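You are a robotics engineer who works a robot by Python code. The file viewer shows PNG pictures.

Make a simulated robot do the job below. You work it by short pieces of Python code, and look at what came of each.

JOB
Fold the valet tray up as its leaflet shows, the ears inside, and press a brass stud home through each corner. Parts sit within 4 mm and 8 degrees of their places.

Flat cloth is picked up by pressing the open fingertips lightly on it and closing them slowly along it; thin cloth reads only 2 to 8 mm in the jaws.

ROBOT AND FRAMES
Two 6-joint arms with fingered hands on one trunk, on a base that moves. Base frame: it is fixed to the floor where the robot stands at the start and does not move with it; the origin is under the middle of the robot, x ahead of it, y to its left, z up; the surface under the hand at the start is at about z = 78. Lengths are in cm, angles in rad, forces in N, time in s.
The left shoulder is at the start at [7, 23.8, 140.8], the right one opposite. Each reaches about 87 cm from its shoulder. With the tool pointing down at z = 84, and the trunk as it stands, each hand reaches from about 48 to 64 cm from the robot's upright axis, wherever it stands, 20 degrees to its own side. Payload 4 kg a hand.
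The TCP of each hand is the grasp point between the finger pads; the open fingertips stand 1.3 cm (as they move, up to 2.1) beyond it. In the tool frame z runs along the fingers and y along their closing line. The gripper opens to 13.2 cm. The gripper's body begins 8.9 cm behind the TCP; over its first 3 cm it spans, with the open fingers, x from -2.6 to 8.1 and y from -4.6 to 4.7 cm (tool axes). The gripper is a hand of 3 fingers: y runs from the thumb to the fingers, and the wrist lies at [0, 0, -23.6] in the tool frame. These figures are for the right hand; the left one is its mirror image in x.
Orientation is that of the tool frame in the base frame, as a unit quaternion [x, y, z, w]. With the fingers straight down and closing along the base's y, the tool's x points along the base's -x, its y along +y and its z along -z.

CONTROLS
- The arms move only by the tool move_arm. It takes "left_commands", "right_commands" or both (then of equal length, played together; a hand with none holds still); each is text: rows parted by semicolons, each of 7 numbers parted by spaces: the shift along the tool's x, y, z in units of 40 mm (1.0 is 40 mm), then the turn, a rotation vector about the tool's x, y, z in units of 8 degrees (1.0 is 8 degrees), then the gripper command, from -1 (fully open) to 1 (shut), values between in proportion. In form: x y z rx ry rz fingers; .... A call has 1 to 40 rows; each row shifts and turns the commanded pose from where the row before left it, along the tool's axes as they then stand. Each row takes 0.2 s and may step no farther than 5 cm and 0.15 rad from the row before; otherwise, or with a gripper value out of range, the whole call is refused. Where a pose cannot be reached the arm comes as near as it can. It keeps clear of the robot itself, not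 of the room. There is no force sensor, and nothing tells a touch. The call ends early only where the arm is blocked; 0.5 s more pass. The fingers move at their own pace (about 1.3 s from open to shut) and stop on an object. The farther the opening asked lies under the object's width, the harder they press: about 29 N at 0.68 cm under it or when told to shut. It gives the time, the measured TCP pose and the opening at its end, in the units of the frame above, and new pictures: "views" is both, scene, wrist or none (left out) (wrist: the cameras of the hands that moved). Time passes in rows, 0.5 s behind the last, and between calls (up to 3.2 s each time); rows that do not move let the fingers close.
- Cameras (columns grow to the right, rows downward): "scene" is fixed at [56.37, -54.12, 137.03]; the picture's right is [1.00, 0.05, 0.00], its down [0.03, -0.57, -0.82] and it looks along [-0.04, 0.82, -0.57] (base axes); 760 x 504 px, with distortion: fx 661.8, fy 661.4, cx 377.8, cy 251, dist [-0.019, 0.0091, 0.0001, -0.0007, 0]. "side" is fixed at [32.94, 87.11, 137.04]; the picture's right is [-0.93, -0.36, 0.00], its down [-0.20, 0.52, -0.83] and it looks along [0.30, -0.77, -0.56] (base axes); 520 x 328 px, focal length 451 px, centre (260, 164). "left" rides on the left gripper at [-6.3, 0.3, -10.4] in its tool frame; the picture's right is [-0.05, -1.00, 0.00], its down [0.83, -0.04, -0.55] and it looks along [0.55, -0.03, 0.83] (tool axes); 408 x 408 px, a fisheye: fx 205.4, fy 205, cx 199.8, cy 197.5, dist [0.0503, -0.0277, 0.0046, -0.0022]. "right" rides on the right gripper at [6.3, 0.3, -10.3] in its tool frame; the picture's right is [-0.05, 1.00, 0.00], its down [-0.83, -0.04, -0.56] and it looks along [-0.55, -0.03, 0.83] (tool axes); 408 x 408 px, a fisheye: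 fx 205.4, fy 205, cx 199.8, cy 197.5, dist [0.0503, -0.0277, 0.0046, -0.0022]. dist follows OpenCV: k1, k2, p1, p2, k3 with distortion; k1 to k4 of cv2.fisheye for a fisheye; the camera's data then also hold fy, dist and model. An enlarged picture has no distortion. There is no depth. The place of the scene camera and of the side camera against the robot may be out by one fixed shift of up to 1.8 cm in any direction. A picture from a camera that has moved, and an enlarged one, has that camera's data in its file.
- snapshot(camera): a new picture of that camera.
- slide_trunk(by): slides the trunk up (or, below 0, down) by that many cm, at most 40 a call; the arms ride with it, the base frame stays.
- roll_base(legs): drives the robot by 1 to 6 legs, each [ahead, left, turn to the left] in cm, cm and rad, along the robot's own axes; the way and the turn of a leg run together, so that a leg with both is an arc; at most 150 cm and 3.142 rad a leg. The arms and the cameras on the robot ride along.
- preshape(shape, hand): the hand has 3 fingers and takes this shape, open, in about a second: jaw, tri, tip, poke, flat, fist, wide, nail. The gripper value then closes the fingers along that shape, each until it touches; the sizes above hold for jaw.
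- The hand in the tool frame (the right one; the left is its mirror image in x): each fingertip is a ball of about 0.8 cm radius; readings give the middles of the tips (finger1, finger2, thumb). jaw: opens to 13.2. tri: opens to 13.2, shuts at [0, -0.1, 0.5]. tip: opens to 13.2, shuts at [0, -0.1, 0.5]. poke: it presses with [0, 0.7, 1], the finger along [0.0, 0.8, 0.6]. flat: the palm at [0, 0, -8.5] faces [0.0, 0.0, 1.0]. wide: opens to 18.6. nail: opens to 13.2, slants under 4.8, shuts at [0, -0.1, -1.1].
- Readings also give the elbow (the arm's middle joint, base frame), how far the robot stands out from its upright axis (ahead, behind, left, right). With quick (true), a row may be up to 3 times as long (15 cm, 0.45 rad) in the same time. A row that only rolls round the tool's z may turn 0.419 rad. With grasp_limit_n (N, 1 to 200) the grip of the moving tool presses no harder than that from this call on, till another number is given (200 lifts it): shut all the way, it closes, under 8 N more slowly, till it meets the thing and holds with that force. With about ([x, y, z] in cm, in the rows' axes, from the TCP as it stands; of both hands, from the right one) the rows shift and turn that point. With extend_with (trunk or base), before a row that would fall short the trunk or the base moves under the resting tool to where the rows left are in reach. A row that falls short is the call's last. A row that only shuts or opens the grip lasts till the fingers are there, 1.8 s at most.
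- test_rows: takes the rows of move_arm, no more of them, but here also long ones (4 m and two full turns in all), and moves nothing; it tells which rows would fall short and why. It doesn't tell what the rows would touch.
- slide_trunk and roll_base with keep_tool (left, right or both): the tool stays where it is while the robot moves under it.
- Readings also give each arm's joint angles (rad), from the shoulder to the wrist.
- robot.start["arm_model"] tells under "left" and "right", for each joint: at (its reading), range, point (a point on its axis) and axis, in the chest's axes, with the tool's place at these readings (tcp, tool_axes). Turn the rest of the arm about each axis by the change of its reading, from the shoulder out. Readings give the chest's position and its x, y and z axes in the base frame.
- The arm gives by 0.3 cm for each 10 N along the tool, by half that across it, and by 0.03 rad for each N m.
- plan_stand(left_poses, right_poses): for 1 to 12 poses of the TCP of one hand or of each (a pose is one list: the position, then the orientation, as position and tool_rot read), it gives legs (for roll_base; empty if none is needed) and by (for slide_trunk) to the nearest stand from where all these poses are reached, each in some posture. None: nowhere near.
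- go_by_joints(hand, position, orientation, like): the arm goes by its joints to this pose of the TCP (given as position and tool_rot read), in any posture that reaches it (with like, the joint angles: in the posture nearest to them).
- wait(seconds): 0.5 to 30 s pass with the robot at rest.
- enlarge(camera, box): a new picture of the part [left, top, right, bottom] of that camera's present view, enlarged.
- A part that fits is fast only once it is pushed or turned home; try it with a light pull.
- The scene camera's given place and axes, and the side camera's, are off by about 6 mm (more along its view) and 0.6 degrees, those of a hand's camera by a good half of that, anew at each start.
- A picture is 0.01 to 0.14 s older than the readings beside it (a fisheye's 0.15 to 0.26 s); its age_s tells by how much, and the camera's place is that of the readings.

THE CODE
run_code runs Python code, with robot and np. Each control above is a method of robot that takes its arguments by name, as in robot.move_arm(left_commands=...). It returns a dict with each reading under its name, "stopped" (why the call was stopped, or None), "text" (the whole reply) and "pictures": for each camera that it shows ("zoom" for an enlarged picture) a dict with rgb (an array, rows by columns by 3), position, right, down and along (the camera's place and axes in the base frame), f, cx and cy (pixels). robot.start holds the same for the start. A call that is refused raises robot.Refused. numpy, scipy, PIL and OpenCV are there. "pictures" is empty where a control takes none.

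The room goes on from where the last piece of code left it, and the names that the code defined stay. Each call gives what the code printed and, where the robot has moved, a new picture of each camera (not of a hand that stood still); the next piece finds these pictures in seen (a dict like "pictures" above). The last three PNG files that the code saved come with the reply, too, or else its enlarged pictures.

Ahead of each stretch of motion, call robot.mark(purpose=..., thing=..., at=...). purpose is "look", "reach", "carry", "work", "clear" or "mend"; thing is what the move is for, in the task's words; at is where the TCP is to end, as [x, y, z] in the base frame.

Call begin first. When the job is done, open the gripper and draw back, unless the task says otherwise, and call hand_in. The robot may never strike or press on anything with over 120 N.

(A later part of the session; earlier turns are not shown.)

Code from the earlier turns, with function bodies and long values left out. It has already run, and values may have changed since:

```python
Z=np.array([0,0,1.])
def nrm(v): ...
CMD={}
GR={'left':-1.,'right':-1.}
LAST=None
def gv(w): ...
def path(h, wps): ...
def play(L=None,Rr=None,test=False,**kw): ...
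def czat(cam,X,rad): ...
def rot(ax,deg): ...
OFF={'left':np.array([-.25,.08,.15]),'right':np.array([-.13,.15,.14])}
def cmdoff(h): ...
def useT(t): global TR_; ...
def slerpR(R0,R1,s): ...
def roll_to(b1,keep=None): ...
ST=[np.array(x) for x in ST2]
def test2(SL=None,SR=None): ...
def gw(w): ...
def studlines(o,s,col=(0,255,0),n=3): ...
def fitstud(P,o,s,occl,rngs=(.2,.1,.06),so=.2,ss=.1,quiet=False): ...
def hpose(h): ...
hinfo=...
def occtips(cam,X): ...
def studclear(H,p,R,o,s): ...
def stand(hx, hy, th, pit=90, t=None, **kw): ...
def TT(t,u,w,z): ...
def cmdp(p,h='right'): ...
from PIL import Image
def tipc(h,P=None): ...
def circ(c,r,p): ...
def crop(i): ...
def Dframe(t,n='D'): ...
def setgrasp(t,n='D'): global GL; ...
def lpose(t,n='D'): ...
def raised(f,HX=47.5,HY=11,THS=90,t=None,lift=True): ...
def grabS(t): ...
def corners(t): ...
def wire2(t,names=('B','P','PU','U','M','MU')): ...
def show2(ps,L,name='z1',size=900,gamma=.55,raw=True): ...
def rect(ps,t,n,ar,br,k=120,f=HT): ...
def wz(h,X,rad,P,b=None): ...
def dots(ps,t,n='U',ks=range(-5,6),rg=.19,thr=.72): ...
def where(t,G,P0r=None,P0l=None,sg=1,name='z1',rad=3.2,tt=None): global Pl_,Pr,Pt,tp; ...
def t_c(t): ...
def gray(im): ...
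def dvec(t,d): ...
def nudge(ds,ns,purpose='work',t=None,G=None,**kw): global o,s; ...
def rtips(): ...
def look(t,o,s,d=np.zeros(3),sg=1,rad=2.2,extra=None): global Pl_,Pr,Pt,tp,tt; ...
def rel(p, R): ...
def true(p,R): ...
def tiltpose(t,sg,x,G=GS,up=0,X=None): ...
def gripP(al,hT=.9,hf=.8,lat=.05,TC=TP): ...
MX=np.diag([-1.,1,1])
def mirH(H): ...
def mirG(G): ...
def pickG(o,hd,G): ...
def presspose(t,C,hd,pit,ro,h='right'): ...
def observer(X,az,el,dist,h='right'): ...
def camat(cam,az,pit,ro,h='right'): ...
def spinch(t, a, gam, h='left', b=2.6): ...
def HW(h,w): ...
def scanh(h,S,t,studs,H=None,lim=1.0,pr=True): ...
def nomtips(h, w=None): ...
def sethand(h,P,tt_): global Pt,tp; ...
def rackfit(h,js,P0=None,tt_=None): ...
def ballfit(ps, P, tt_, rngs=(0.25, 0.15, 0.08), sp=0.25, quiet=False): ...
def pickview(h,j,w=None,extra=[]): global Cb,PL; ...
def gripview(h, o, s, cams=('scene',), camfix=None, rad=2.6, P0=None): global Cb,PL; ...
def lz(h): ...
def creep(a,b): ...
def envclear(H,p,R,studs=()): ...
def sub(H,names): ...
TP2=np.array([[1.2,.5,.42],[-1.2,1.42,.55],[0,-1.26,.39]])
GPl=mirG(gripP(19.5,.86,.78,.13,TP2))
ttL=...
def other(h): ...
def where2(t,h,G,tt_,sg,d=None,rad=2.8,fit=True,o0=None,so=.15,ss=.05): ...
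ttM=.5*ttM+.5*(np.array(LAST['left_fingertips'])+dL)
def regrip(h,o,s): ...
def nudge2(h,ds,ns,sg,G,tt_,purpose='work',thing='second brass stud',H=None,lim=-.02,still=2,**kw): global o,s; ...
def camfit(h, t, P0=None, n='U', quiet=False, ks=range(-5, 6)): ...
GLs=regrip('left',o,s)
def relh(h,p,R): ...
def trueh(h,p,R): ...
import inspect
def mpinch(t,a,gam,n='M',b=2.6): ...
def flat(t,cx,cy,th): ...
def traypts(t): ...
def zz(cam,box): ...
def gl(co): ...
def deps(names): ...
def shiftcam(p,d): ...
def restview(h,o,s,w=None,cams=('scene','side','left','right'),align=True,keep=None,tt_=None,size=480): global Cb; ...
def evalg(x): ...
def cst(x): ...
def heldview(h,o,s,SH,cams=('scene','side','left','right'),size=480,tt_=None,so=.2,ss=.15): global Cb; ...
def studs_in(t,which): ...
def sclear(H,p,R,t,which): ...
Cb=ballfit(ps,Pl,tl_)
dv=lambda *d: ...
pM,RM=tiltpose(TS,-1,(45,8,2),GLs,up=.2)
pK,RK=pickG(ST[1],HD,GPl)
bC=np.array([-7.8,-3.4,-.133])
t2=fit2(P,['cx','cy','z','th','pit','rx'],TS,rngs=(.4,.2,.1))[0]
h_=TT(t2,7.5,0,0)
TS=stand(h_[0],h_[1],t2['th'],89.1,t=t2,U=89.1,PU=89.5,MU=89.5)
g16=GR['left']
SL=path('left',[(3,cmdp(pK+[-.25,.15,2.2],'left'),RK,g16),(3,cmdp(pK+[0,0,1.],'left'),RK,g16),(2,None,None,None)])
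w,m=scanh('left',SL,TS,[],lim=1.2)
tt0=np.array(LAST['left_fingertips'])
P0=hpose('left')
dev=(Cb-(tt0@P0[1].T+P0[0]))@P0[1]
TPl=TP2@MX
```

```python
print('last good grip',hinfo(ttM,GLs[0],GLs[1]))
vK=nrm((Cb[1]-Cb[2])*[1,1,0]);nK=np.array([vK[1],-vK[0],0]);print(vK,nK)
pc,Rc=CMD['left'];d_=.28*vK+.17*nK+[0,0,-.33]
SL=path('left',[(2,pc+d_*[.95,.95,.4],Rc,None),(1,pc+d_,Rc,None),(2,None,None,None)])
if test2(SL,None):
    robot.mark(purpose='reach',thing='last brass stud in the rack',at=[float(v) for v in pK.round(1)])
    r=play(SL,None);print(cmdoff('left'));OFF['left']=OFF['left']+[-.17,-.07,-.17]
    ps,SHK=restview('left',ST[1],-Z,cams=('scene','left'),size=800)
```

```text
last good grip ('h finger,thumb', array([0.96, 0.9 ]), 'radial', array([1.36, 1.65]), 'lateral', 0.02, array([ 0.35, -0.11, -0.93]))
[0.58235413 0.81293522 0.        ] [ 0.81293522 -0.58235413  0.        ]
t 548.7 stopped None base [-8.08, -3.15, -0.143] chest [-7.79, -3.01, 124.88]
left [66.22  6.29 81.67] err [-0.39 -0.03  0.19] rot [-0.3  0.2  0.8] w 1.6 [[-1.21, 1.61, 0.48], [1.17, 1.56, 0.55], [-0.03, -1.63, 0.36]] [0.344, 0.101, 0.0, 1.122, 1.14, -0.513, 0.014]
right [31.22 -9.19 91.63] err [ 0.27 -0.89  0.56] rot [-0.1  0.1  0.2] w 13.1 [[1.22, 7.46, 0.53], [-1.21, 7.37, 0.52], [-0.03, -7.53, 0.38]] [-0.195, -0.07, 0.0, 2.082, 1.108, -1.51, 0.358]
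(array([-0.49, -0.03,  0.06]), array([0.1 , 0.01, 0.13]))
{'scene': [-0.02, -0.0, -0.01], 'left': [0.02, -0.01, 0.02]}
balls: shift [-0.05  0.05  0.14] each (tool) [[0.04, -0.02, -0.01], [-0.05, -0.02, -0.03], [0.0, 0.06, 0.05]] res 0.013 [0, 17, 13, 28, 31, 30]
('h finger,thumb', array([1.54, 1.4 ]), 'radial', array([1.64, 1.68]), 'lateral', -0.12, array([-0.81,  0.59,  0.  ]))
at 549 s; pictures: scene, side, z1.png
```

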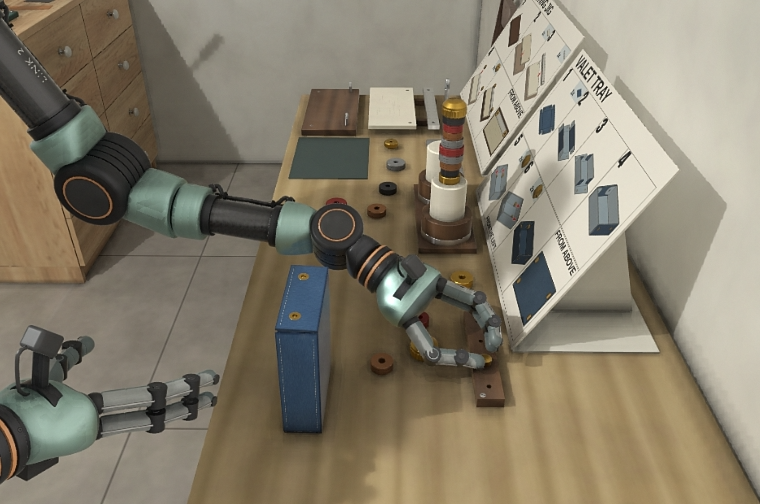

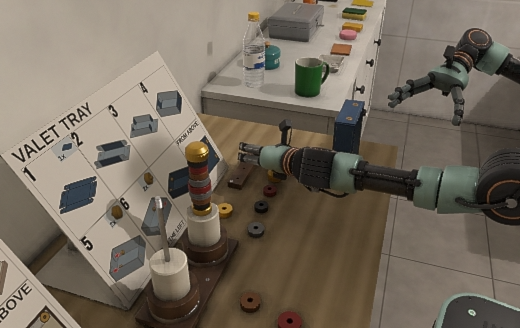

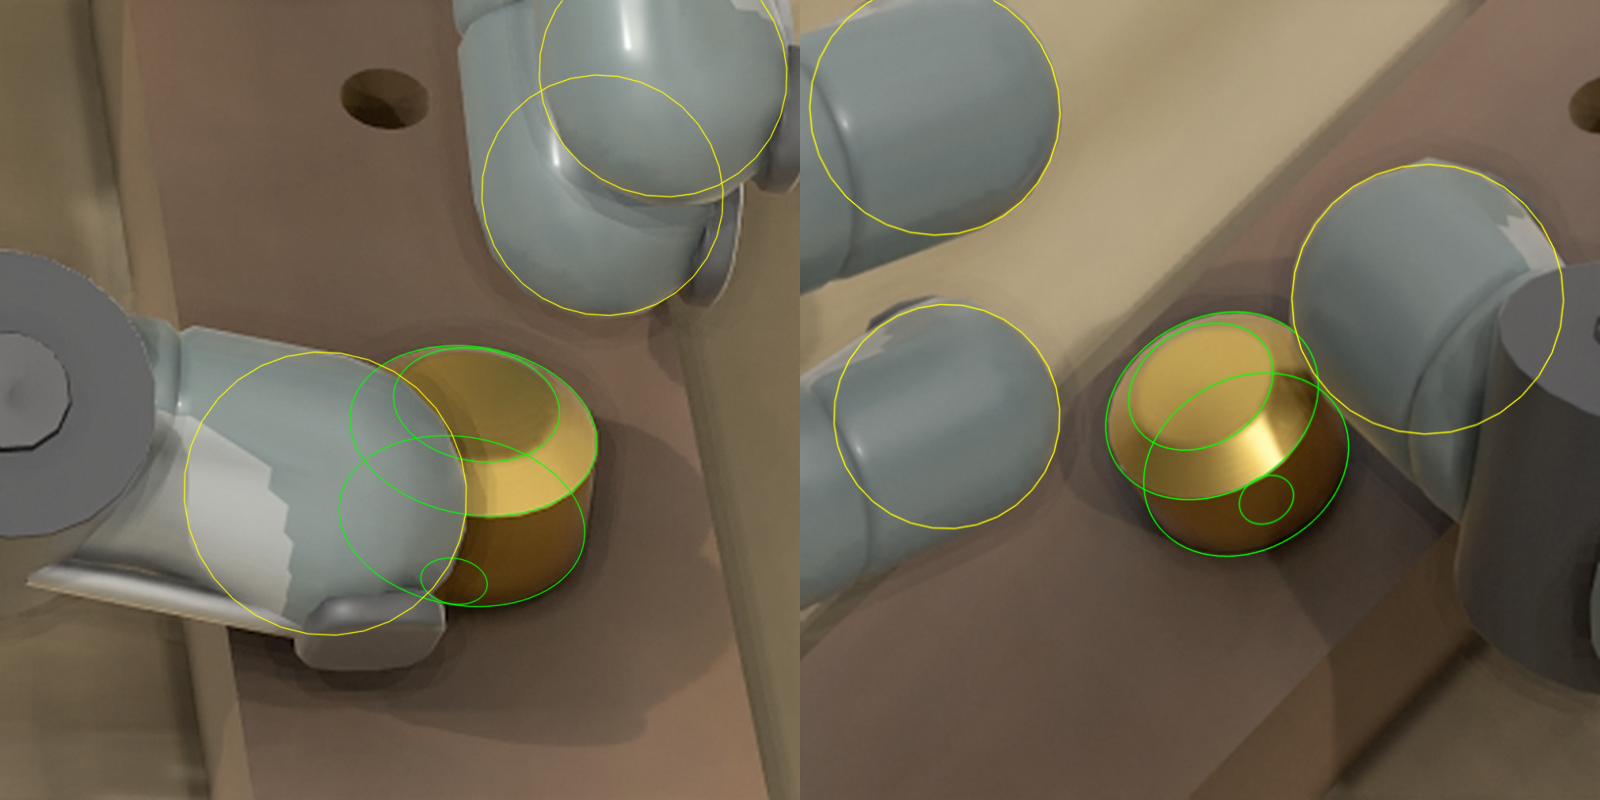

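```python
OFF['left']=OFF['left']+[-.05,.05,.14]
pc,Rc=CMD['left'];d_=-.025*vK+.09*nK+[0,0,-.5]
SL=path('left',[(3,pc+d_,Rc,None),(2,None,None,None)])
if test2(SL,None):
    robot.mark(purpose='reach',thing='last brass stud in the rack',at=[float(v) for v in pK.round(1)])
    r=play(SL,None);print(cmdoff('left'))
    ps,SHK=restview('left',ST[1],-Z,cams=('scene','left'),size=800)
```

```text
t 549.8 stopped None base [-8.08, -3.15, -0.143] chest [-7.79, -3.01, 124.88]
left [66.23  6.31 81.08] err [-0.44  0.06  0.1 ] rot [-0.3  0.2  0.8] w 1.6 [[-1.21, 1.61, 0.48], [1.17, 1.56, 0.55], [-0.03, -1.63, 0.36]] [0.353, 0.099, 0.0, 1.096, 1.168, -0.506, -0.021]
right [31.22 -9.19 91.63] err [ 0.27 -0.89  0.56] rot [-0.1  0.1  0.2] w 13.1 [[1.22, 7.46, 0.53], [-1.21, 7.37, 0.52], [-0.03, -7.53, 0.38]] [-0.195, -0.07, 0.0, 2.082, 1.108, -1.51, 0.358]
(array([-0.48, -0.05,  0.06]), array([0.04, 0.13, 0.04]))
{'scene': [-0.02, -0.0, -0.01], 'left': [0.01, -0.04, 0.02]}
balls: shift [ 0.03 -0.01  0.05] each (tool) [[0.01, -0.02, -0.01], [-0.01, -0.02, -0.02], [0.01, 0.06, 0.05]] res 0.009 [0, 17, 13, 31, 31, 30]
('h finger,thumb', array([1.06, 0.95]), 'radial', array([1.63, 1.69]), 'lateral', 0.0, array([-0.81,  0.59,  0.  ]))
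at 550 s; pictures: scene, left, side, z1.png
```

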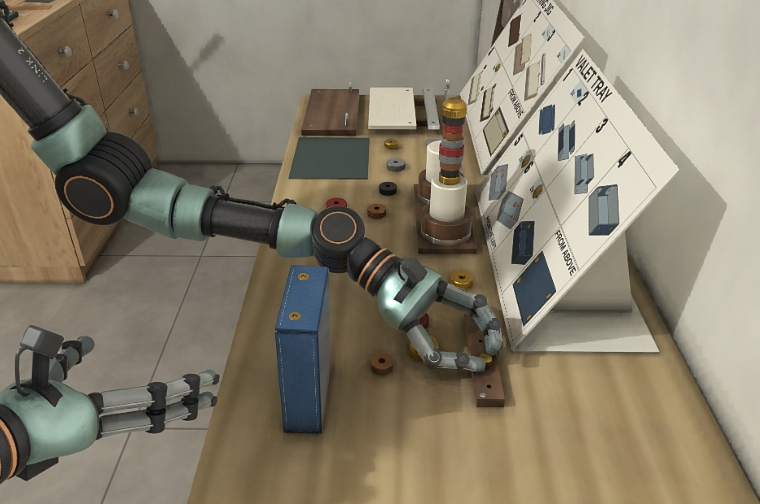

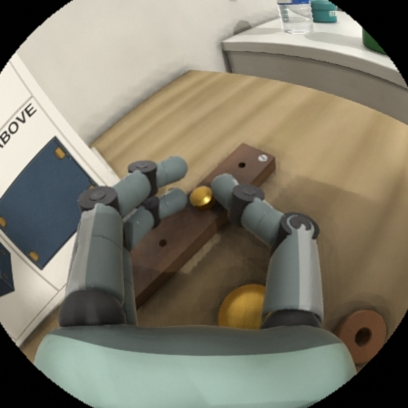

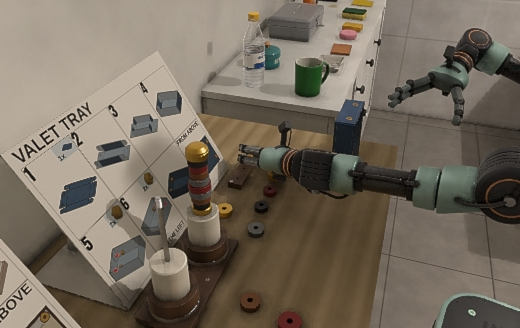

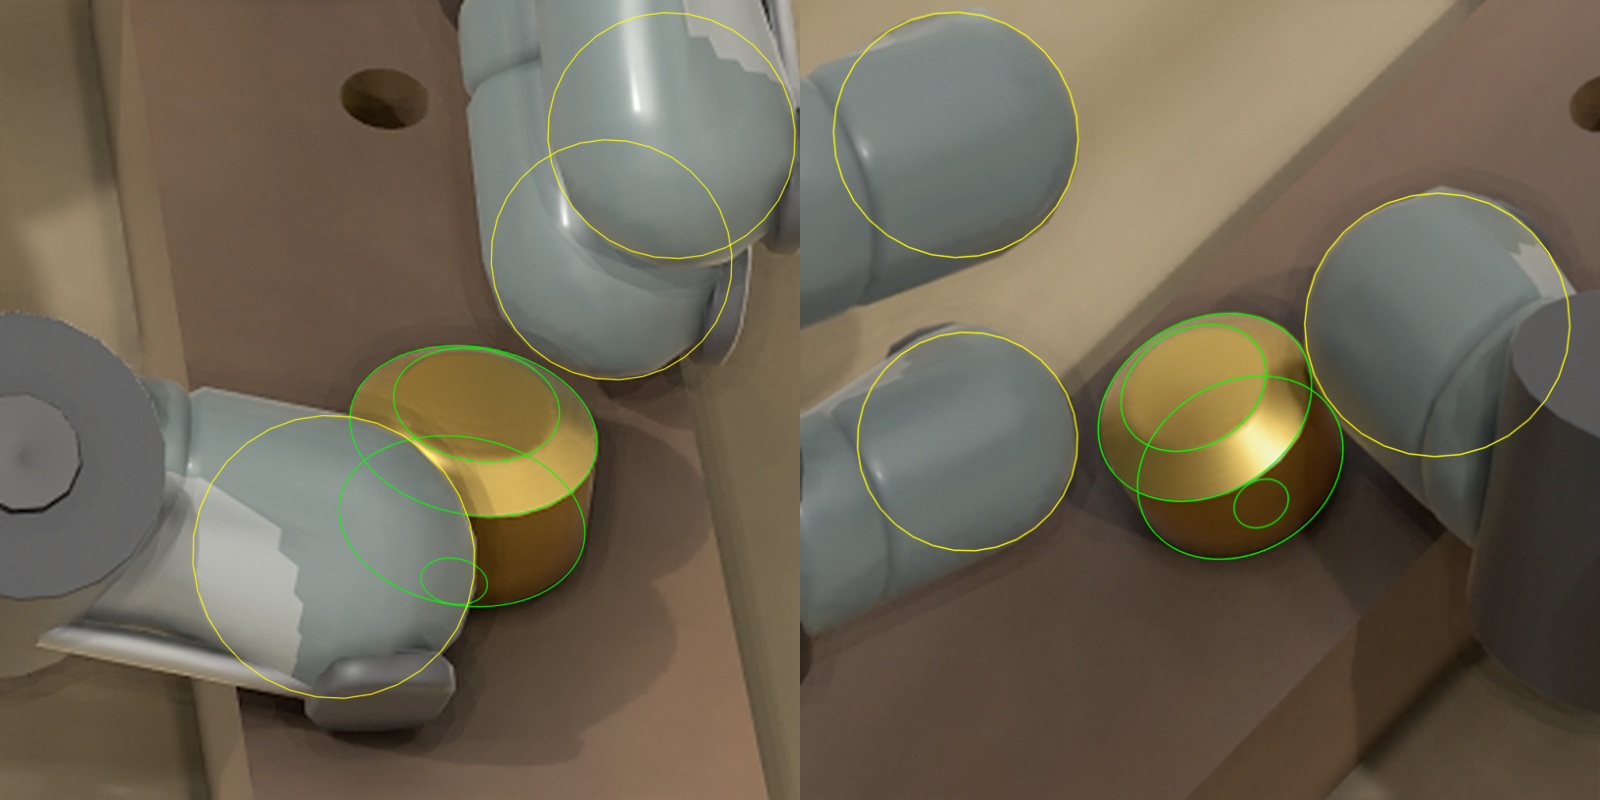

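```python
pc,Rc=CMD['left']
SL=[(pc+[0,0,-.12],Rc,g16)]+[(pc+[0,0,-z_]-k_*vK,Rc,1) for z_,k_ in((.2,.02),(.24,.05),(.24,.07),(.24,.07),(.24,.07))]
if test2(SL,None):
    robot.mark(purpose='reach',thing='last brass stud in the rack',at=[float(v) for v in pK.round(1)])
    play(SL,None,grasp_limit_n=3);r_=np.array(LAST['left_fingertips']);print('pair',np.linalg.norm(r_[1]-r_[2]))
    a3=lz('left')
    o,s=heldview('left',ST[1],-Z,SHK,cams=('scene','left'),size=800);print((o-ST[1]).round(2),round((o-ST[1])@vK,2),round((o-ST[1])@nK,2),'tilt',np.degrees([s@vK,s@nK]).round(1))
```

```text
t 551.3 stopped None base [-8.08, -3.15, -0.143] chest [-7.82, -3.02, 124.88]
left [66.12  6.19 80.86] err [-0.5   0.    0.12] rot [-0.1  0.2  0.8] w 0.87 [[-1.19, 0.58, 0.47], [1.17, 1.41, 0.6], [0.06, -1.32, 0.33]] [0.351, 0.096, 0.0, 1.089, 1.176, -0.501, -0.033]
right [31.21 -9.2  91.63] err [ 0.26 -0.9   0.56] rot [-0.1  0.   0.1] w 13.1 [[1.22, 7.46, 0.53], [-1.21, 7.37, 0.52], [-0.03, -7.53, 0.38]] [-0.195, -0.07, 0.0, 2.082, 1.108, -1.51, 0.358]
pair 2.9593749340021116
balls: shift [0.07 0.05 0.14] each (tool) [[0.03, -0.03, -0.07], [0.01, 0.0, 0.01], [-0.05, 0.03, 0.05]] res 0.018 [8, 6, 13, 30, 24, 29]
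stud fit: shift [ 0.06  0.08 -0.02] tilt deg [-0.  1.] res 0.007 [55, 77]
('h finger,thumb', array([0.8 , 0.92]), 'radial', array([1.42, 1.54]), 'lateral', 0.01, array([-0.79,  0.61,  0.  ])) o [66.53  6.39 79.4 ] s [ 0.006  0.016 -1.   ]
[ 0.07  0.1  -0.02] 0.12 0.0 tilt [ 1.  -0.2]
at 551 s; pictures: scene, left, side, z1.png
```

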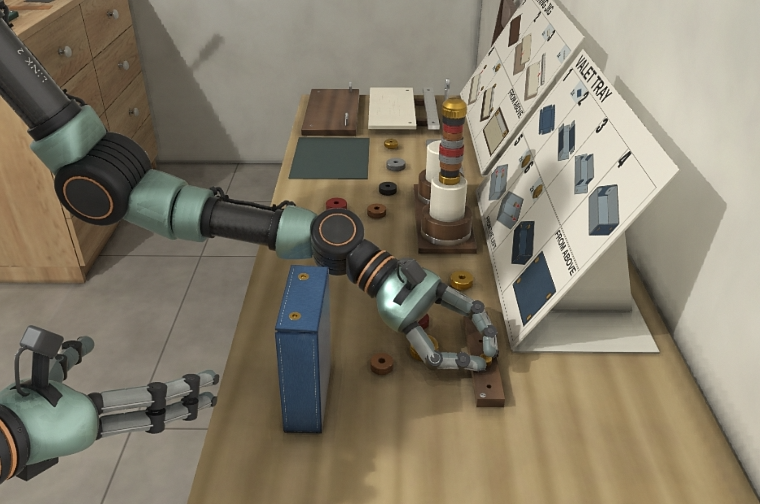

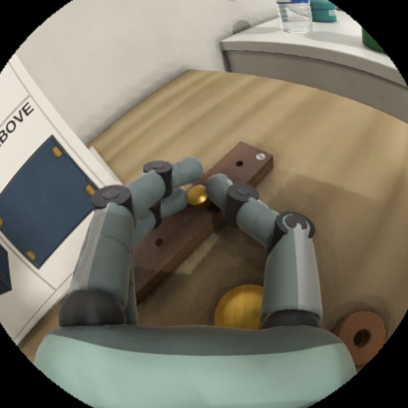

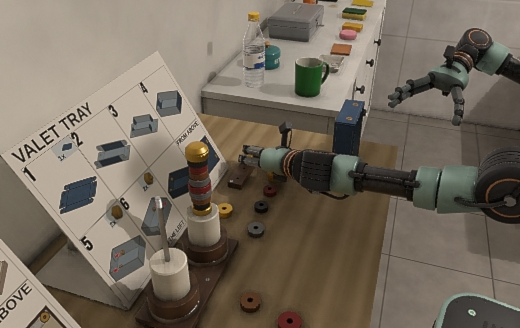

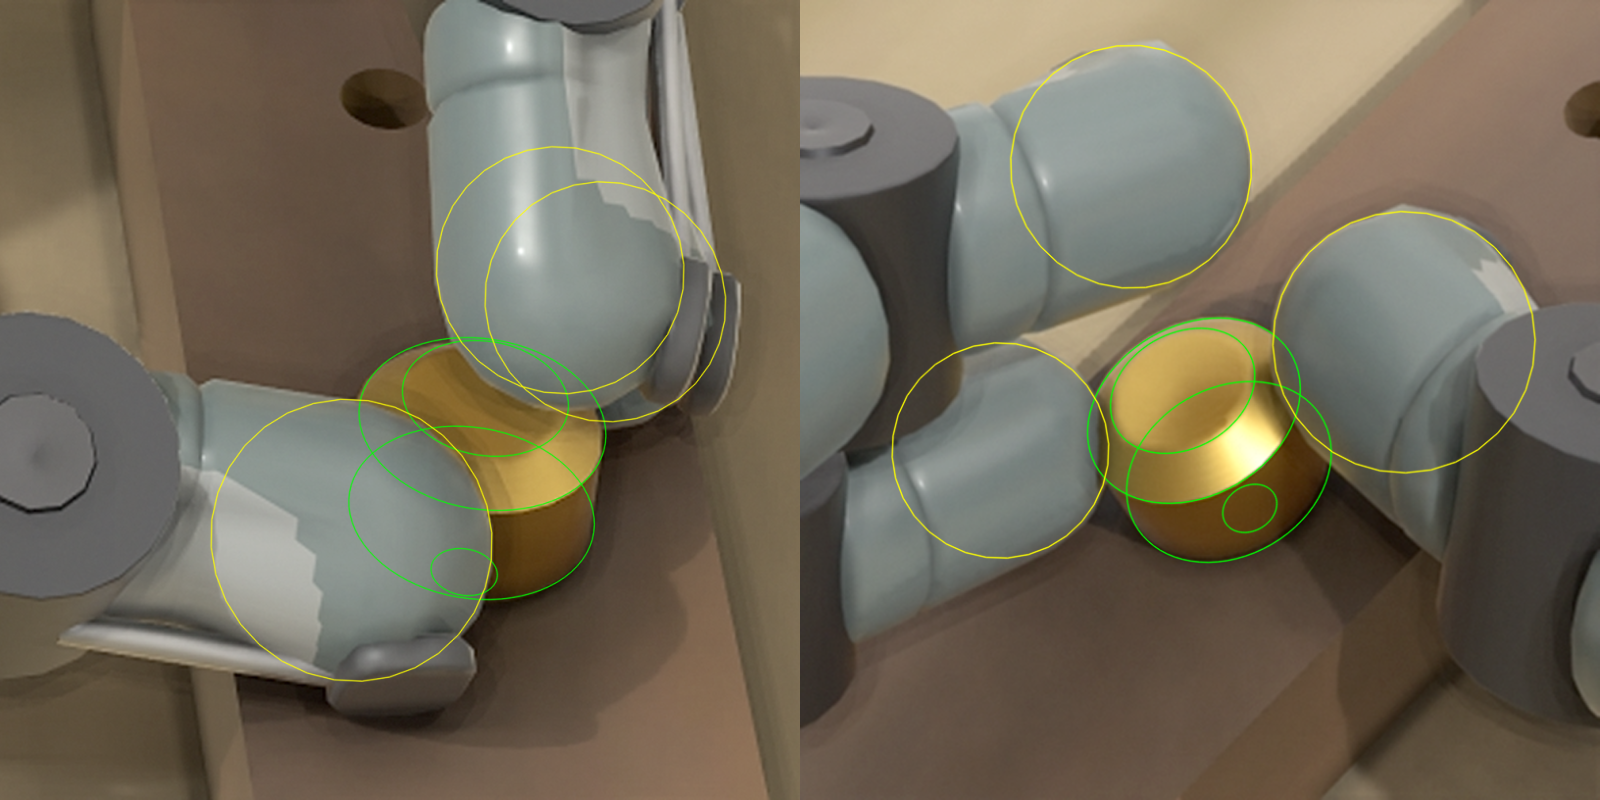

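```python
p0_,R0_=CMD['left'];d_=-.14*vK
SL=[(p0_+d_*f_+[0,0,z_],R0_,1) for f_,z_ in((.8,.12),(1,.35),(1,.6),(1,.6),(1,.6))]
if test2(SL):
    robot.mark(purpose='carry',thing='last brass stud',at=[float(v) for v in pM.round(1)])
    play(SL,None);r_=np.array(LAST['left_fingertips']);print('pair',np.linalg.norm(r_[1]-r_[2]))
    a4=lz('left');print('slip',creep(a3,a4));Image.fromarray(np.hstack([a3,a4,np.clip(128+3*(a3.astype(int)-a4),0,255).astype(np.uint8)])).save('z2.png')
    o,s=heldview('left',o+d_+[0,0,.5],s,SHK,cams=('scene','left'),size=800);print((o-ST[1]).round(2),'tilt',np.degrees([s@vK,s@nK]).round(1))
```

```text
t 552.7 stopped None base [-8.08, -3.15, -0.143] chest [-7.8, -3.01, 124.88]
left [65.98  6.07 81.42] err [-0.56 -0.01  0.08] rot [-0.2  0.3  0.8] w 0.83 [[-1.19, 0.58, 0.47], [1.23, 1.23, 0.52], [0.0, -1.18, 0.28]] [0.34, 0.096, 0.0, 1.124, 1.134, -0.51, 0.014]
right [31.21 -9.19 91.63] err [ 0.26 -0.89  0.56] rot [-0.1  0.1  0.2] w 13.1 [[1.22, 7.46, 0.53], [-1.21, 7.37, 0.52], [-0.03, -7.53, 0.38]] [-0.195, -0.07, 0.0, 2.082, 1.108, -1.51, 0.36]
pair 2.716357855658934
slip [0.14784455 0.16756557]
balls: shift [ 0.01 -0.    0.14] each (tool) [[0.06, 0.02, -0.04], [-0.04, -0.02, 0.03], [-0.01, 0.01, 0.01]] res 0.02 [0, 14, 13, 30, 28, 29]
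stud fit: shift [-0.03  0.06 -0.03] tilt deg [  2.8 -12. ] res 0.016 [33, 61]
('h finger,thumb', array([1.12, 0.82]), 'radial', array([1.09, 1.58]), 'lateral', -0.02, array([-0.8 ,  0.6 , -0.01])) o [66.33  6.2  79.88] s [-0.111 -0.159 -0.981]
[-0.13 -0.1   0.47] tilt [-11.1   0.1]
at 553 s; pictures: scene, left, side, z2.png, z1.png
```

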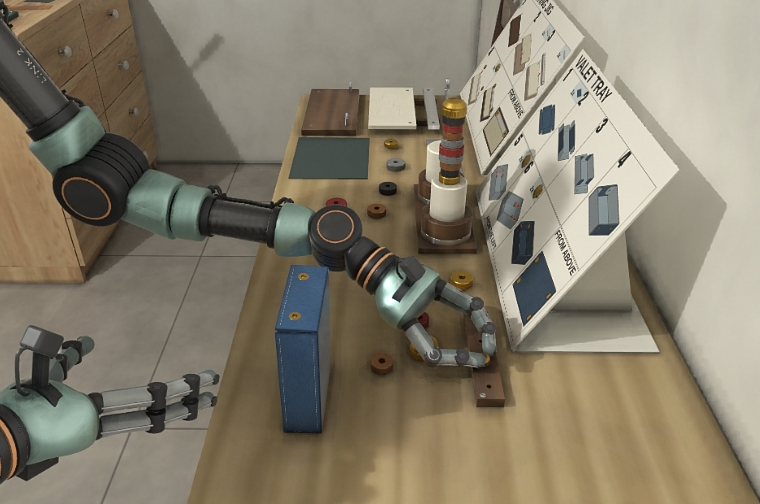

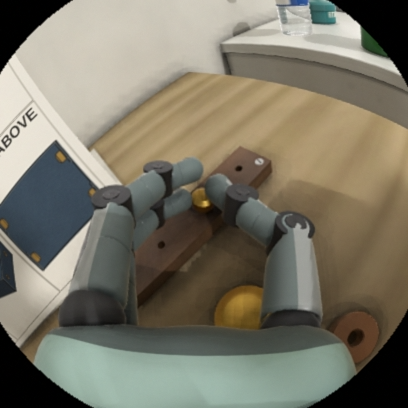

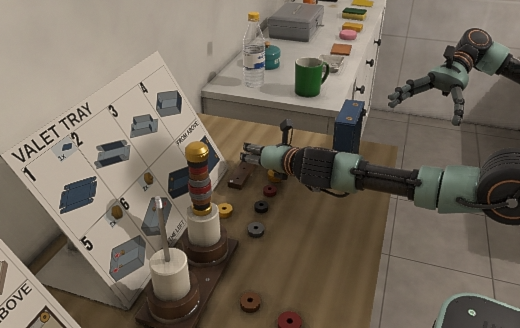

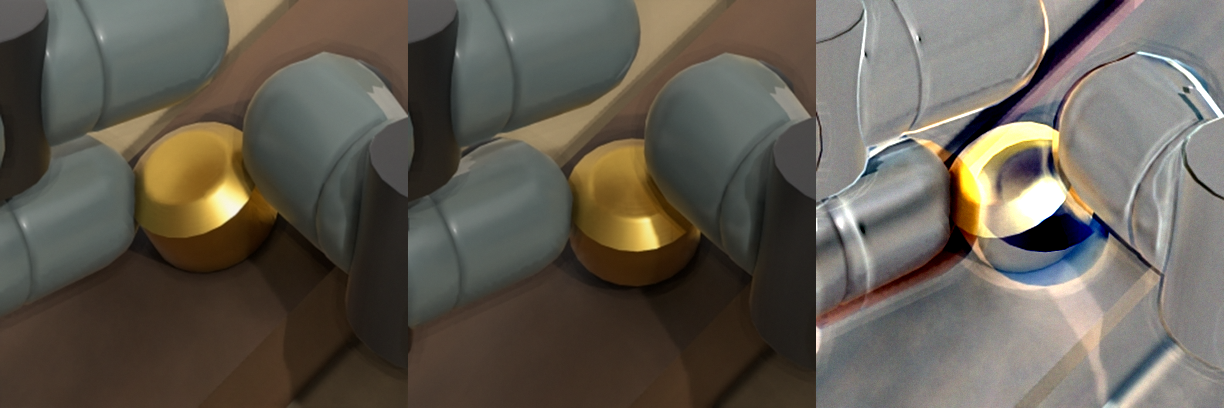

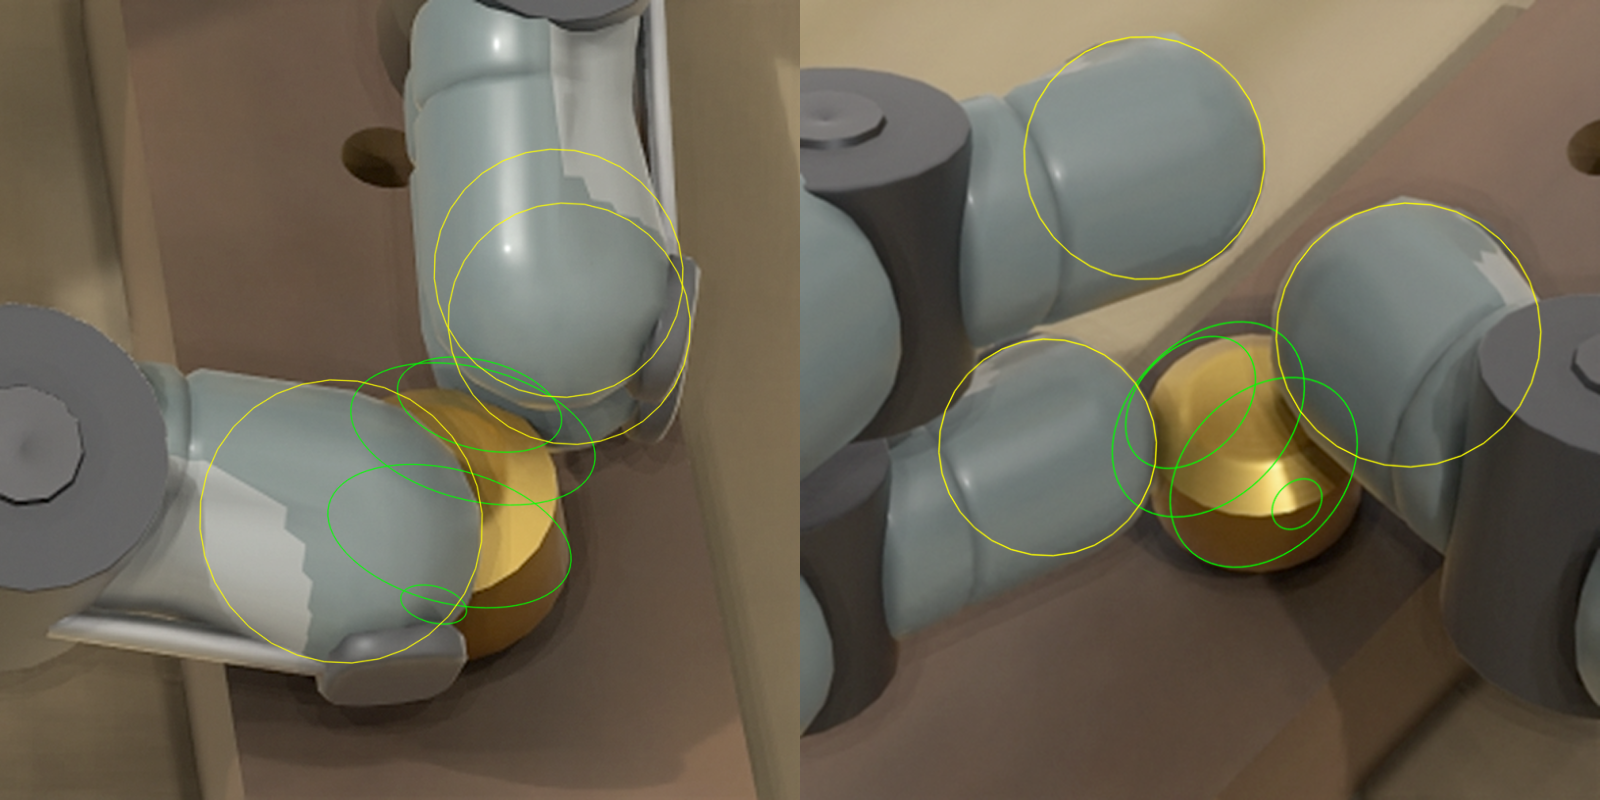

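```python
P0=hpose('left');sethand('left',P0,r_);tp=Cb;X=ST[1]+.8*Z
ps=[shiftcam(czat('scene',X,2.2),SHK['scene']),shiftcam(wz('left',X,2.2,P0),SHK['left'])]
res=[]
for tl in(10,20,30):
  for z_ in(.15,.3):
    s0=nrm(-Z+np.tan(np.radians(tl))*vK);o0=ST[1]+z_*Z-.1*vK
    o1,s1=fitstud(ps,o0,s0,occtips,rngs=(.25,.15,.08,.05),so=.4,ss=.3);res.append((o1,s1));print((o1-ST[1]).round(2),np.degrees([s1@vK,s1@nK]).round(1),hinfo(Cb,o1,s1)[:6])
o,s=res[3];show2(ps,studlines(o,s,n=4),size=700)
```

```text
stud fit: shift [-0.12 -0.05  0.13] tilt deg [-3.2  4.7] res 0.013 [53, 64]
[-0.12 -0.08  0.3 ] [15.2  1.9] ('h finger,thumb', array([0.69, 1.61]), 'radial', array([1.5 , 1.02]), 'lateral', 0.0)
stud fit: shift [-0.12 -0.05 -0.02] tilt deg [-3.1  4.9] res 0.014 [55, 64]
[-0.12 -0.08  0.3 ] [15.2  1.8] ('h finger,thumb', array([0.69, 1.61]), 'radial', array([1.5 , 1.02]), 'lateral', 0.0)
stud fit: shift [-0.05  0.06  0.16] tilt deg [-1.1 -4.1] res 0.014 [56, 63]
[-0.11 -0.08  0.3 ] [16.  2.] ('h finger,thumb', array([0.67, 1.63]), 'radial', array([1.5, 1. ]), 'lateral', 0.0)
stud fit: shift [-0.05  0.06  0.02] tilt deg [-1.  -4.5] res 0.015 [56, 65]
[-0.11 -0.08  0.3 ] [15.6  2. ] ('h finger,thumb', array([0.67, 1.62]), 'radial', array([1.5 , 1.01]), 'lateral', 0.0)
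stud fit: shift [0.03 0.17 0.23] tilt deg [  1.6 -14.8] res 0.013 [54, 64]
[-0.12 -0.08  0.3 ] [15.4  1.7] ('h finger,thumb', array([0.68, 1.62]), 'radial', array([1.5 , 1.02]), 'lateral', 0.0)
stud fit: shift [0.03 0.16 0.07] tilt deg [  1.5 -14.7] res 0.014 [55, 63]
[-0.12 -0.08  0.3 ] [15.4  1.7] ('h finger,thumb', array([0.68, 1.62]), 'radial', array([1.5 , 1.02]), 'lateral', 0.0)
at 553 s; pictures: z1.png
```

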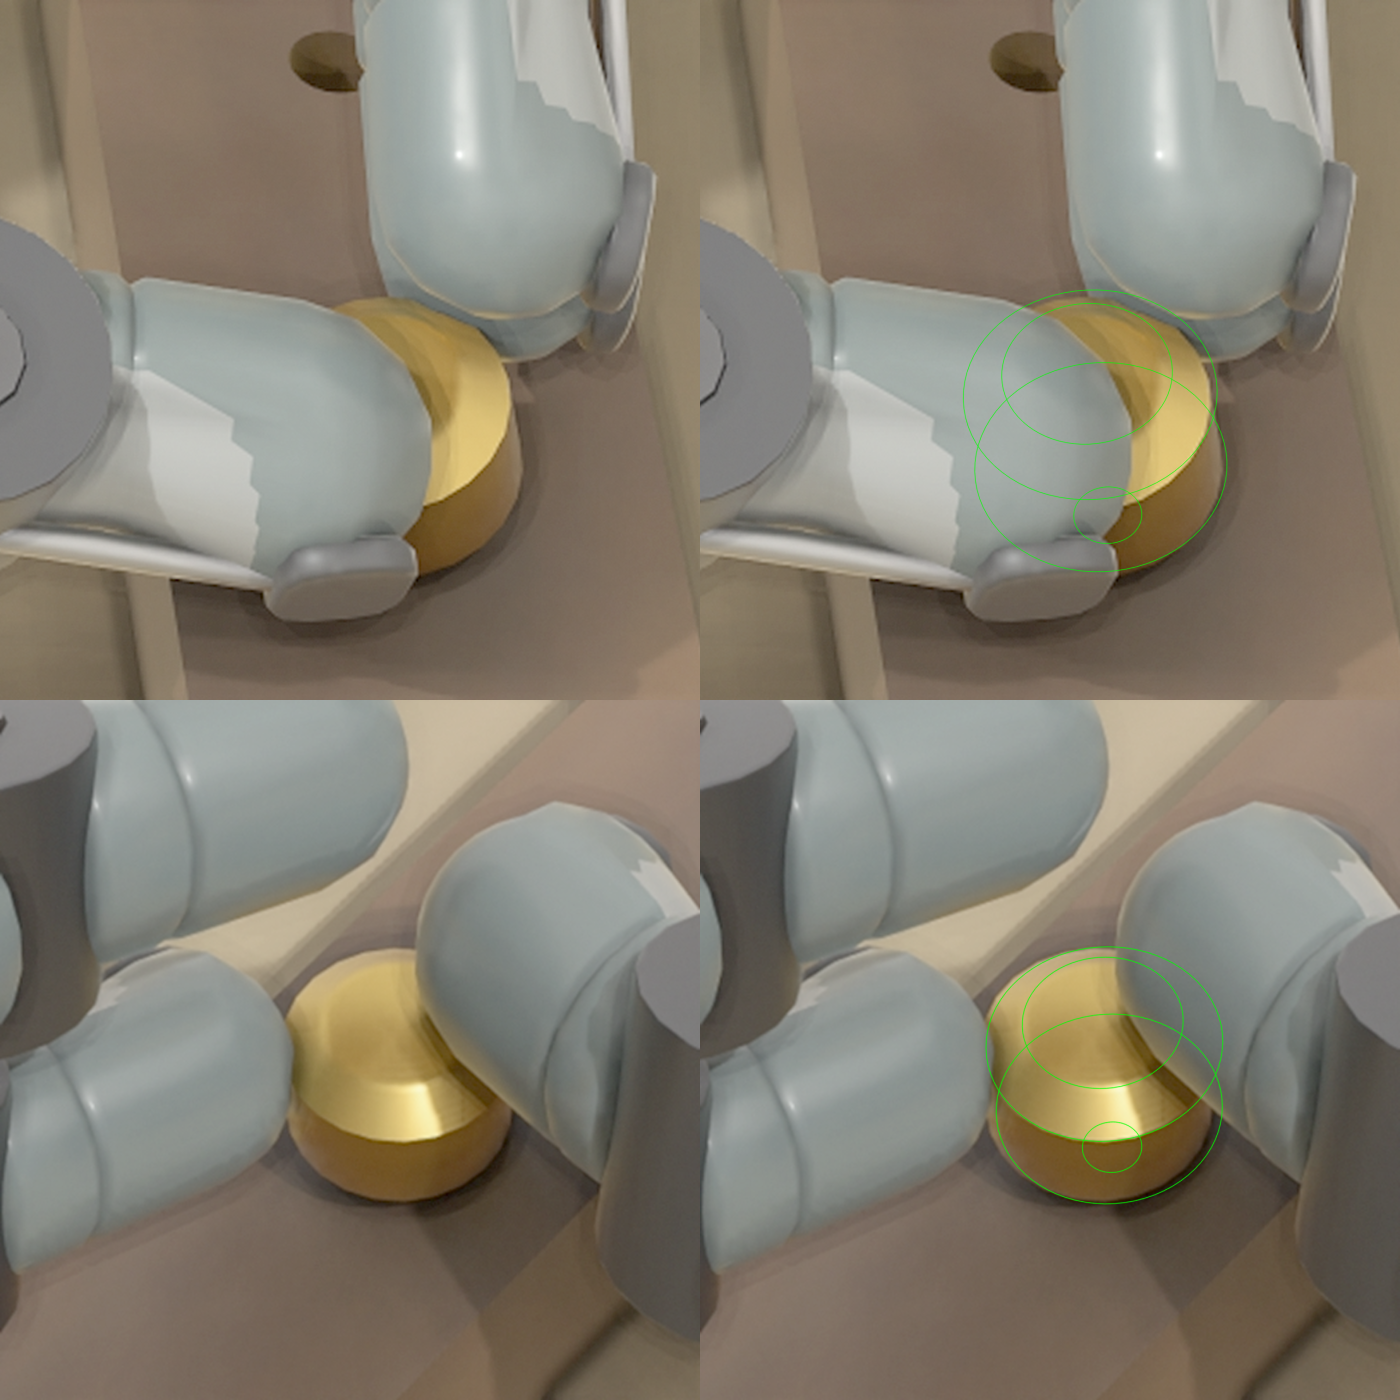

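```python
p0_,R0_=CMD['left']
Q_=rot(nK,2.)
if (Q_@vK)[2]<0: Q_=rot(nK,-2.)
R1_=Q_@R0_;oc=ST[1]+1.3*Z-OFF['left'];p1_=p0_+.2*vK+[0,0,-.22];p1_=oc+Q_@(p1_-oc)
SL=[(p0_+.1*vK+[0,0,-.05],R0_,gv(.2)),(p0_+.16*vK+[0,0,-.1],R0_,gv(1.0)),(p0_+.2*vK+[0,0,-.12],R0_,gv(1.6)),(p1_,R1_,gv(1.6))]+[(p1_,R1_,gv(1.6))]*2
if test2(SL):
    robot.mark(purpose='mend',thing='last brass stud',at=[float(v) for v in (p1_+OFF['left']).round(1)])
    play(SL,None);OFF['left']=OFF['left']+[.02,0,.1]
    o,s=heldview('left',ST[1],-Z,SHK,cams=('scene','left'),size=800);print((o-ST[1]).round(2),round((o-ST[1])@vK,2),round((o-ST[1])@nK,2),'tilt',np.degrees([s@vK,s@nK]).round(1))
```

```text
t 554.5 stopped None base [-8.08, -3.15, -0.143] chest [-7.78, -3.02, 124.88]
left [66.15  6.13 81.22] err [-0.5  -0.1   0.11] rot [-0.2  0.2  0.9] w 1.62 [[-1.3, 1.44, 0.54], [1.2, 1.64, 0.5], [0.01, -1.72, 0.43]] [0.342, 0.093, 0.0, 1.112, 1.14, -0.494, -0.03]
right [31.23 -9.19 91.62] err [ 0.28 -0.89  0.55] rot [-0.1  0.1  0.2] w 13.1 [[1.22, 7.46, 0.53], [-1.21, 7.37, 0.52], [-0.03, -7.53, 0.38]] [-0.195, -0.07, 0.0, 2.082, 1.108, -1.51, 0.358]
balls: shift [ 0.23 -0.   -0.1 ] each (tool) [[0.1, 0.06, -0.06], [-0.05, -0.09, 0.04], [-0.04, 0.05, 0.03]] res 0.011 [0, 16, 12, 31, 31, 30]
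stud fit: shift [0.05 0.05 0.1 ] tilt deg [-0.9  0.7] res 0.008 [55, 121]
('h finger,thumb', array([1.08, 0.85]), 'radial', array([1.71, 1.74]), 'lateral', 0.18, array([-0.81,  0.58, -0.01])) o [66.53  6.35 79.51] s [ 0.02   0.006 -1.   ]
[0.07 0.05 0.1 ] 0.08 0.02 tilt [0.9 0.7]
at 555 s; pictures: scene, left, side, z1.png
```

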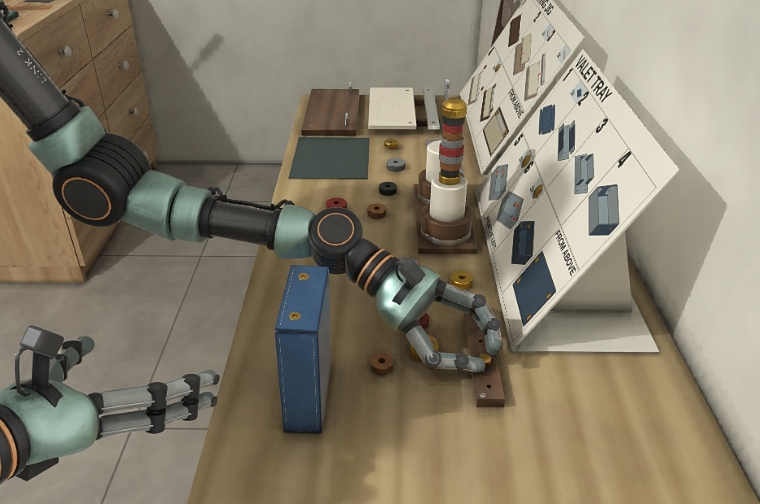

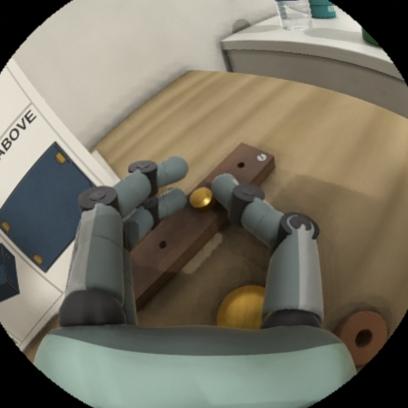

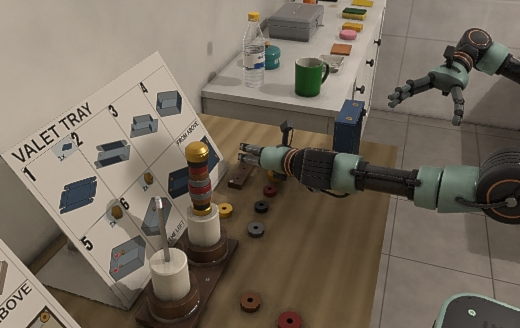

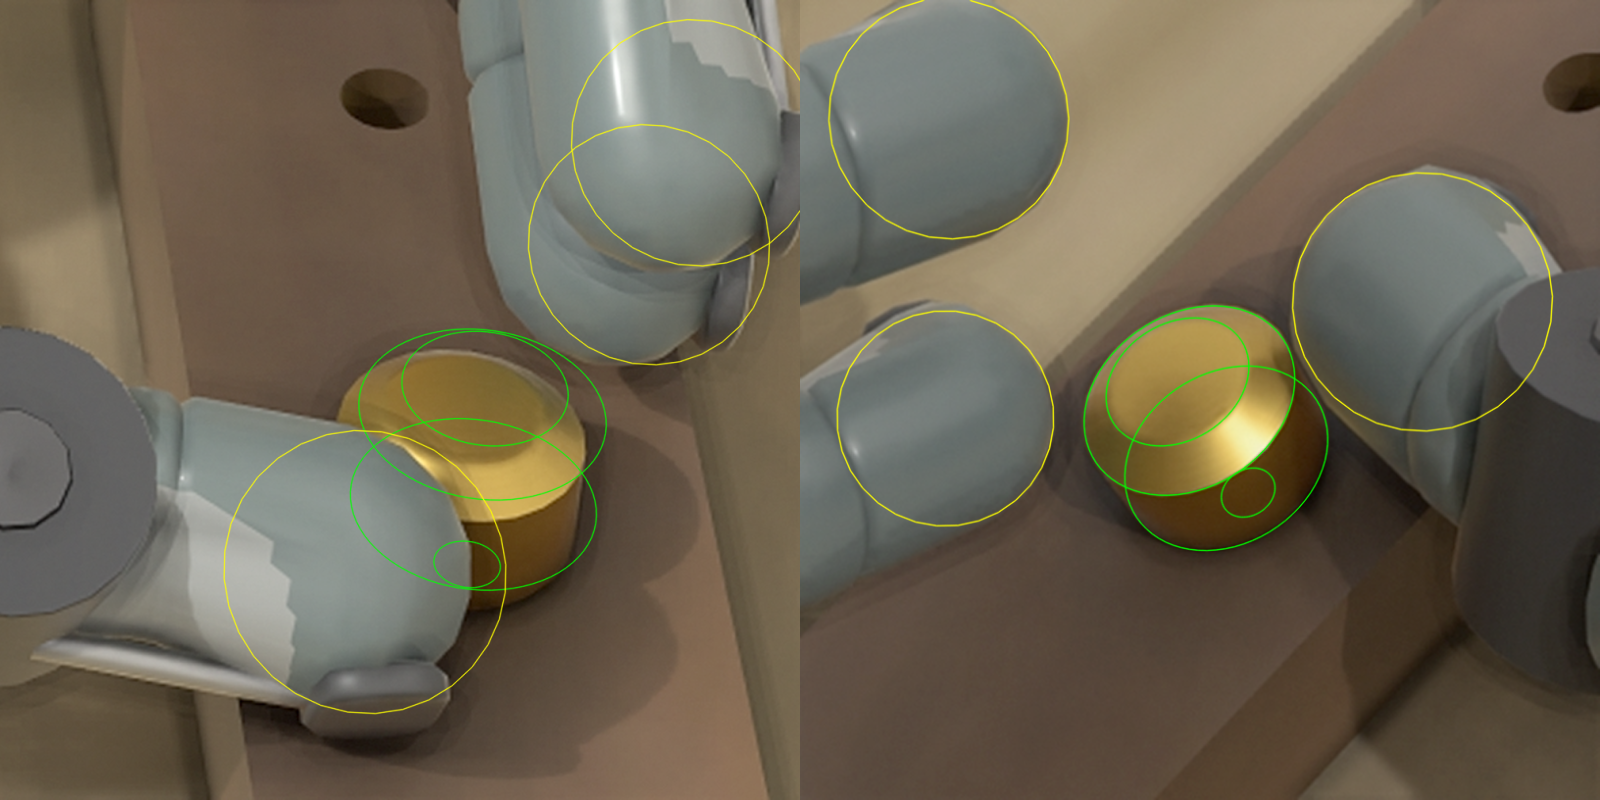

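```python
def upright_at(o0):
    p=shiftcam(czat('scene',o0+.6*Z,2.2),SHK['scene']);o1,s1=fitstud([p],o0,-Z,occtips,rngs=(.2,.12,.06,.04),so=.5,ss=.005,quiet=True)
    d=nrm(o1-p['position']);return o1+d*(ST[1][2]-o1[2])/d[2]
OFF['left']=np.array([-.58,0,.06]);sethand('left',hpose('left'),np.array(LAST['left_fingertips']))
oK=upright_at(ST[1]+[-.05,-.03,0]);print((oK-ST[1]).round(3),round((oK-ST[1])@vK,3),round((oK-ST[1])@nK,3))
SH0=SHK['scene'];ps,SHK=restview('left',oK,-Z,cams=('scene','left'),size=800,keep={'scene':SH0});print(Cb.round(2))
```

```text
[-0.075 -0.034  0.   ] -0.071 -0.041
{'scene': [-0.02, -0.0, -0.01], 'left': [-0.08, -0.13, -0.04]}
balls: shift [-0.01 -0.03  0.  ] each (tool) [[0.11, 0.03, -0.04], [-0.08, -0.12, 0.05], [-0.04, 0.06, 0.03]] res 0.008 [0, 17, 13, 31, 31, 30]
('h finger,thumb', array([1.25, 0.95]), 'radial', array([1.64, 1.74]), 'lateral', 0.07, array([-0.81,  0.58,  0.  ]))
[[67.37  6.33 82.61]
 [67.4   7.55 80.66]
 [65.43  4.81 80.37]]
at 555 s; pictures: z1.png
```

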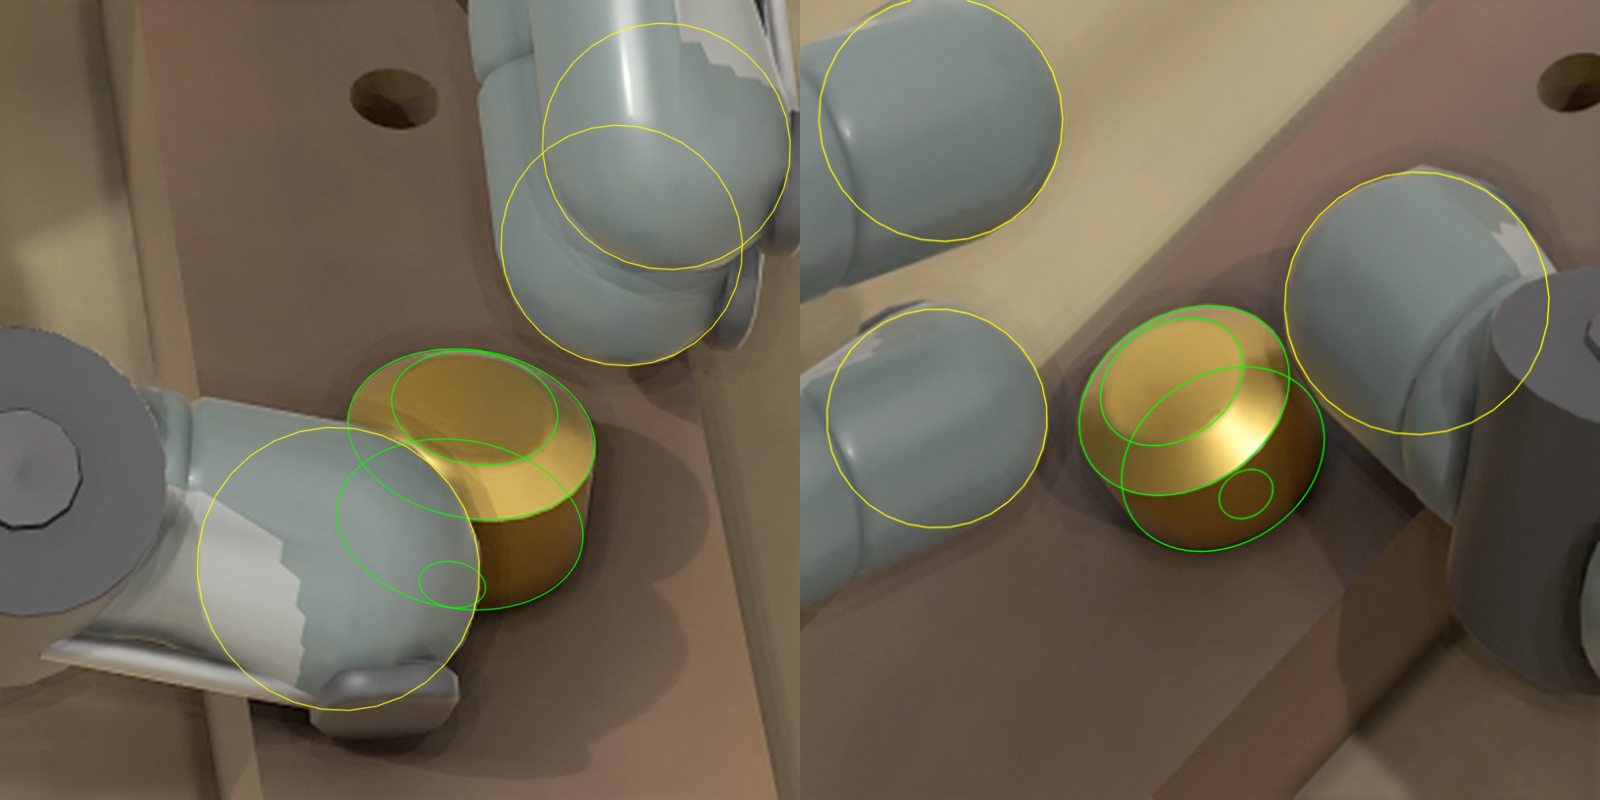

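```python
pc,Rc=CMD['left'];Qb=slerpR(np.eye(3),Q_.T,.5);oc=ST[1]+.85*Z-OFF['left'];Rn=Qb@Rc;pn=oc+Qb@(pc-oc)
SL=[(pn+[0,0,-.1],Rn,gv(1.6))]+[(pn+[0,0,-z_],Rn,1) for z_ in(.2,.3,.38,.38,.38,.38)]
if test2(SL,None):
    robot.mark(purpose='mend',thing='last brass stud',at=[float(v) for v in (SL[-1][0]+OFF['left']).round(1)])
    play(SL,None,grasp_limit_n=3.5);r_=np.array(LAST['left_fingertips']);print('pair',np.linalg.norm(r_[1]-r_[2]))
    a3=lz('left');sethand('left',hpose('left'),r_)
    oK=upright_at(ST[1]+[.03,.03,0]);print((oK-ST[1]).round(3),round((oK-ST[1])@vK,3),round((oK-ST[1])@nK,3))
    ps,SHK=restview('left',oK,-Z,cams=('scene','left'),size=800,keep={'scene':SH0});print(Cb.round(2))
```

```text
t 556.0 stopped None base [-8.08, -3.15, -0.143] chest [-7.75, -2.97, 124.78]
left [66.3   6.16 80.82] err [-0.36 -0.08  0.09] rot [-0.1  0.2  0.9] w 0.77 [[-1.11, 0.59, 0.36], [1.26, 1.41, 0.53], [0.0, -1.33, 0.44]] [0.353, 0.096, 0.0, 1.089, 1.171, -0.496, -0.045]
right [31.2  -9.21 91.63] err [ 0.25 -0.91  0.56] rot [-0.1  0.1  0.2] w 13.1 [[1.22, 7.46, 0.53], [-1.21, 7.37, 0.52], [-0.03, -7.53, 0.38]] [-0.195, -0.07, 0.0, 2.082, 1.108, -1.51, 0.358]
pair 3.0171675458946594
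[0.038 0.104 0.   ] 0.107 -0.029
{'scene': [-0.02, -0.0, -0.01], 'left': [0.03, -0.09, 0.05]}
balls: shift [ 0.08 -0.07  0.18] each (tool) [[-0.01, -0.03, 0.02], [-0.03, -0.01, 0.0], [0.04, 0.07, -0.03]] res 0.013 [8, 3, 13, 30, 25, 30]
('h finger,thumb', array([0.88, 0.89]), 'radial', array([1.42, 1.51]), 'lateral', 0.1, array([-0.82,  0.58,  0.  ]))
[[66.83  5.79 82.02]
 [67.4   7.49 80.29]
 [65.71  5.11 80.3 ]]
at 556 s; pictures: scene, left, side, z1.png
```

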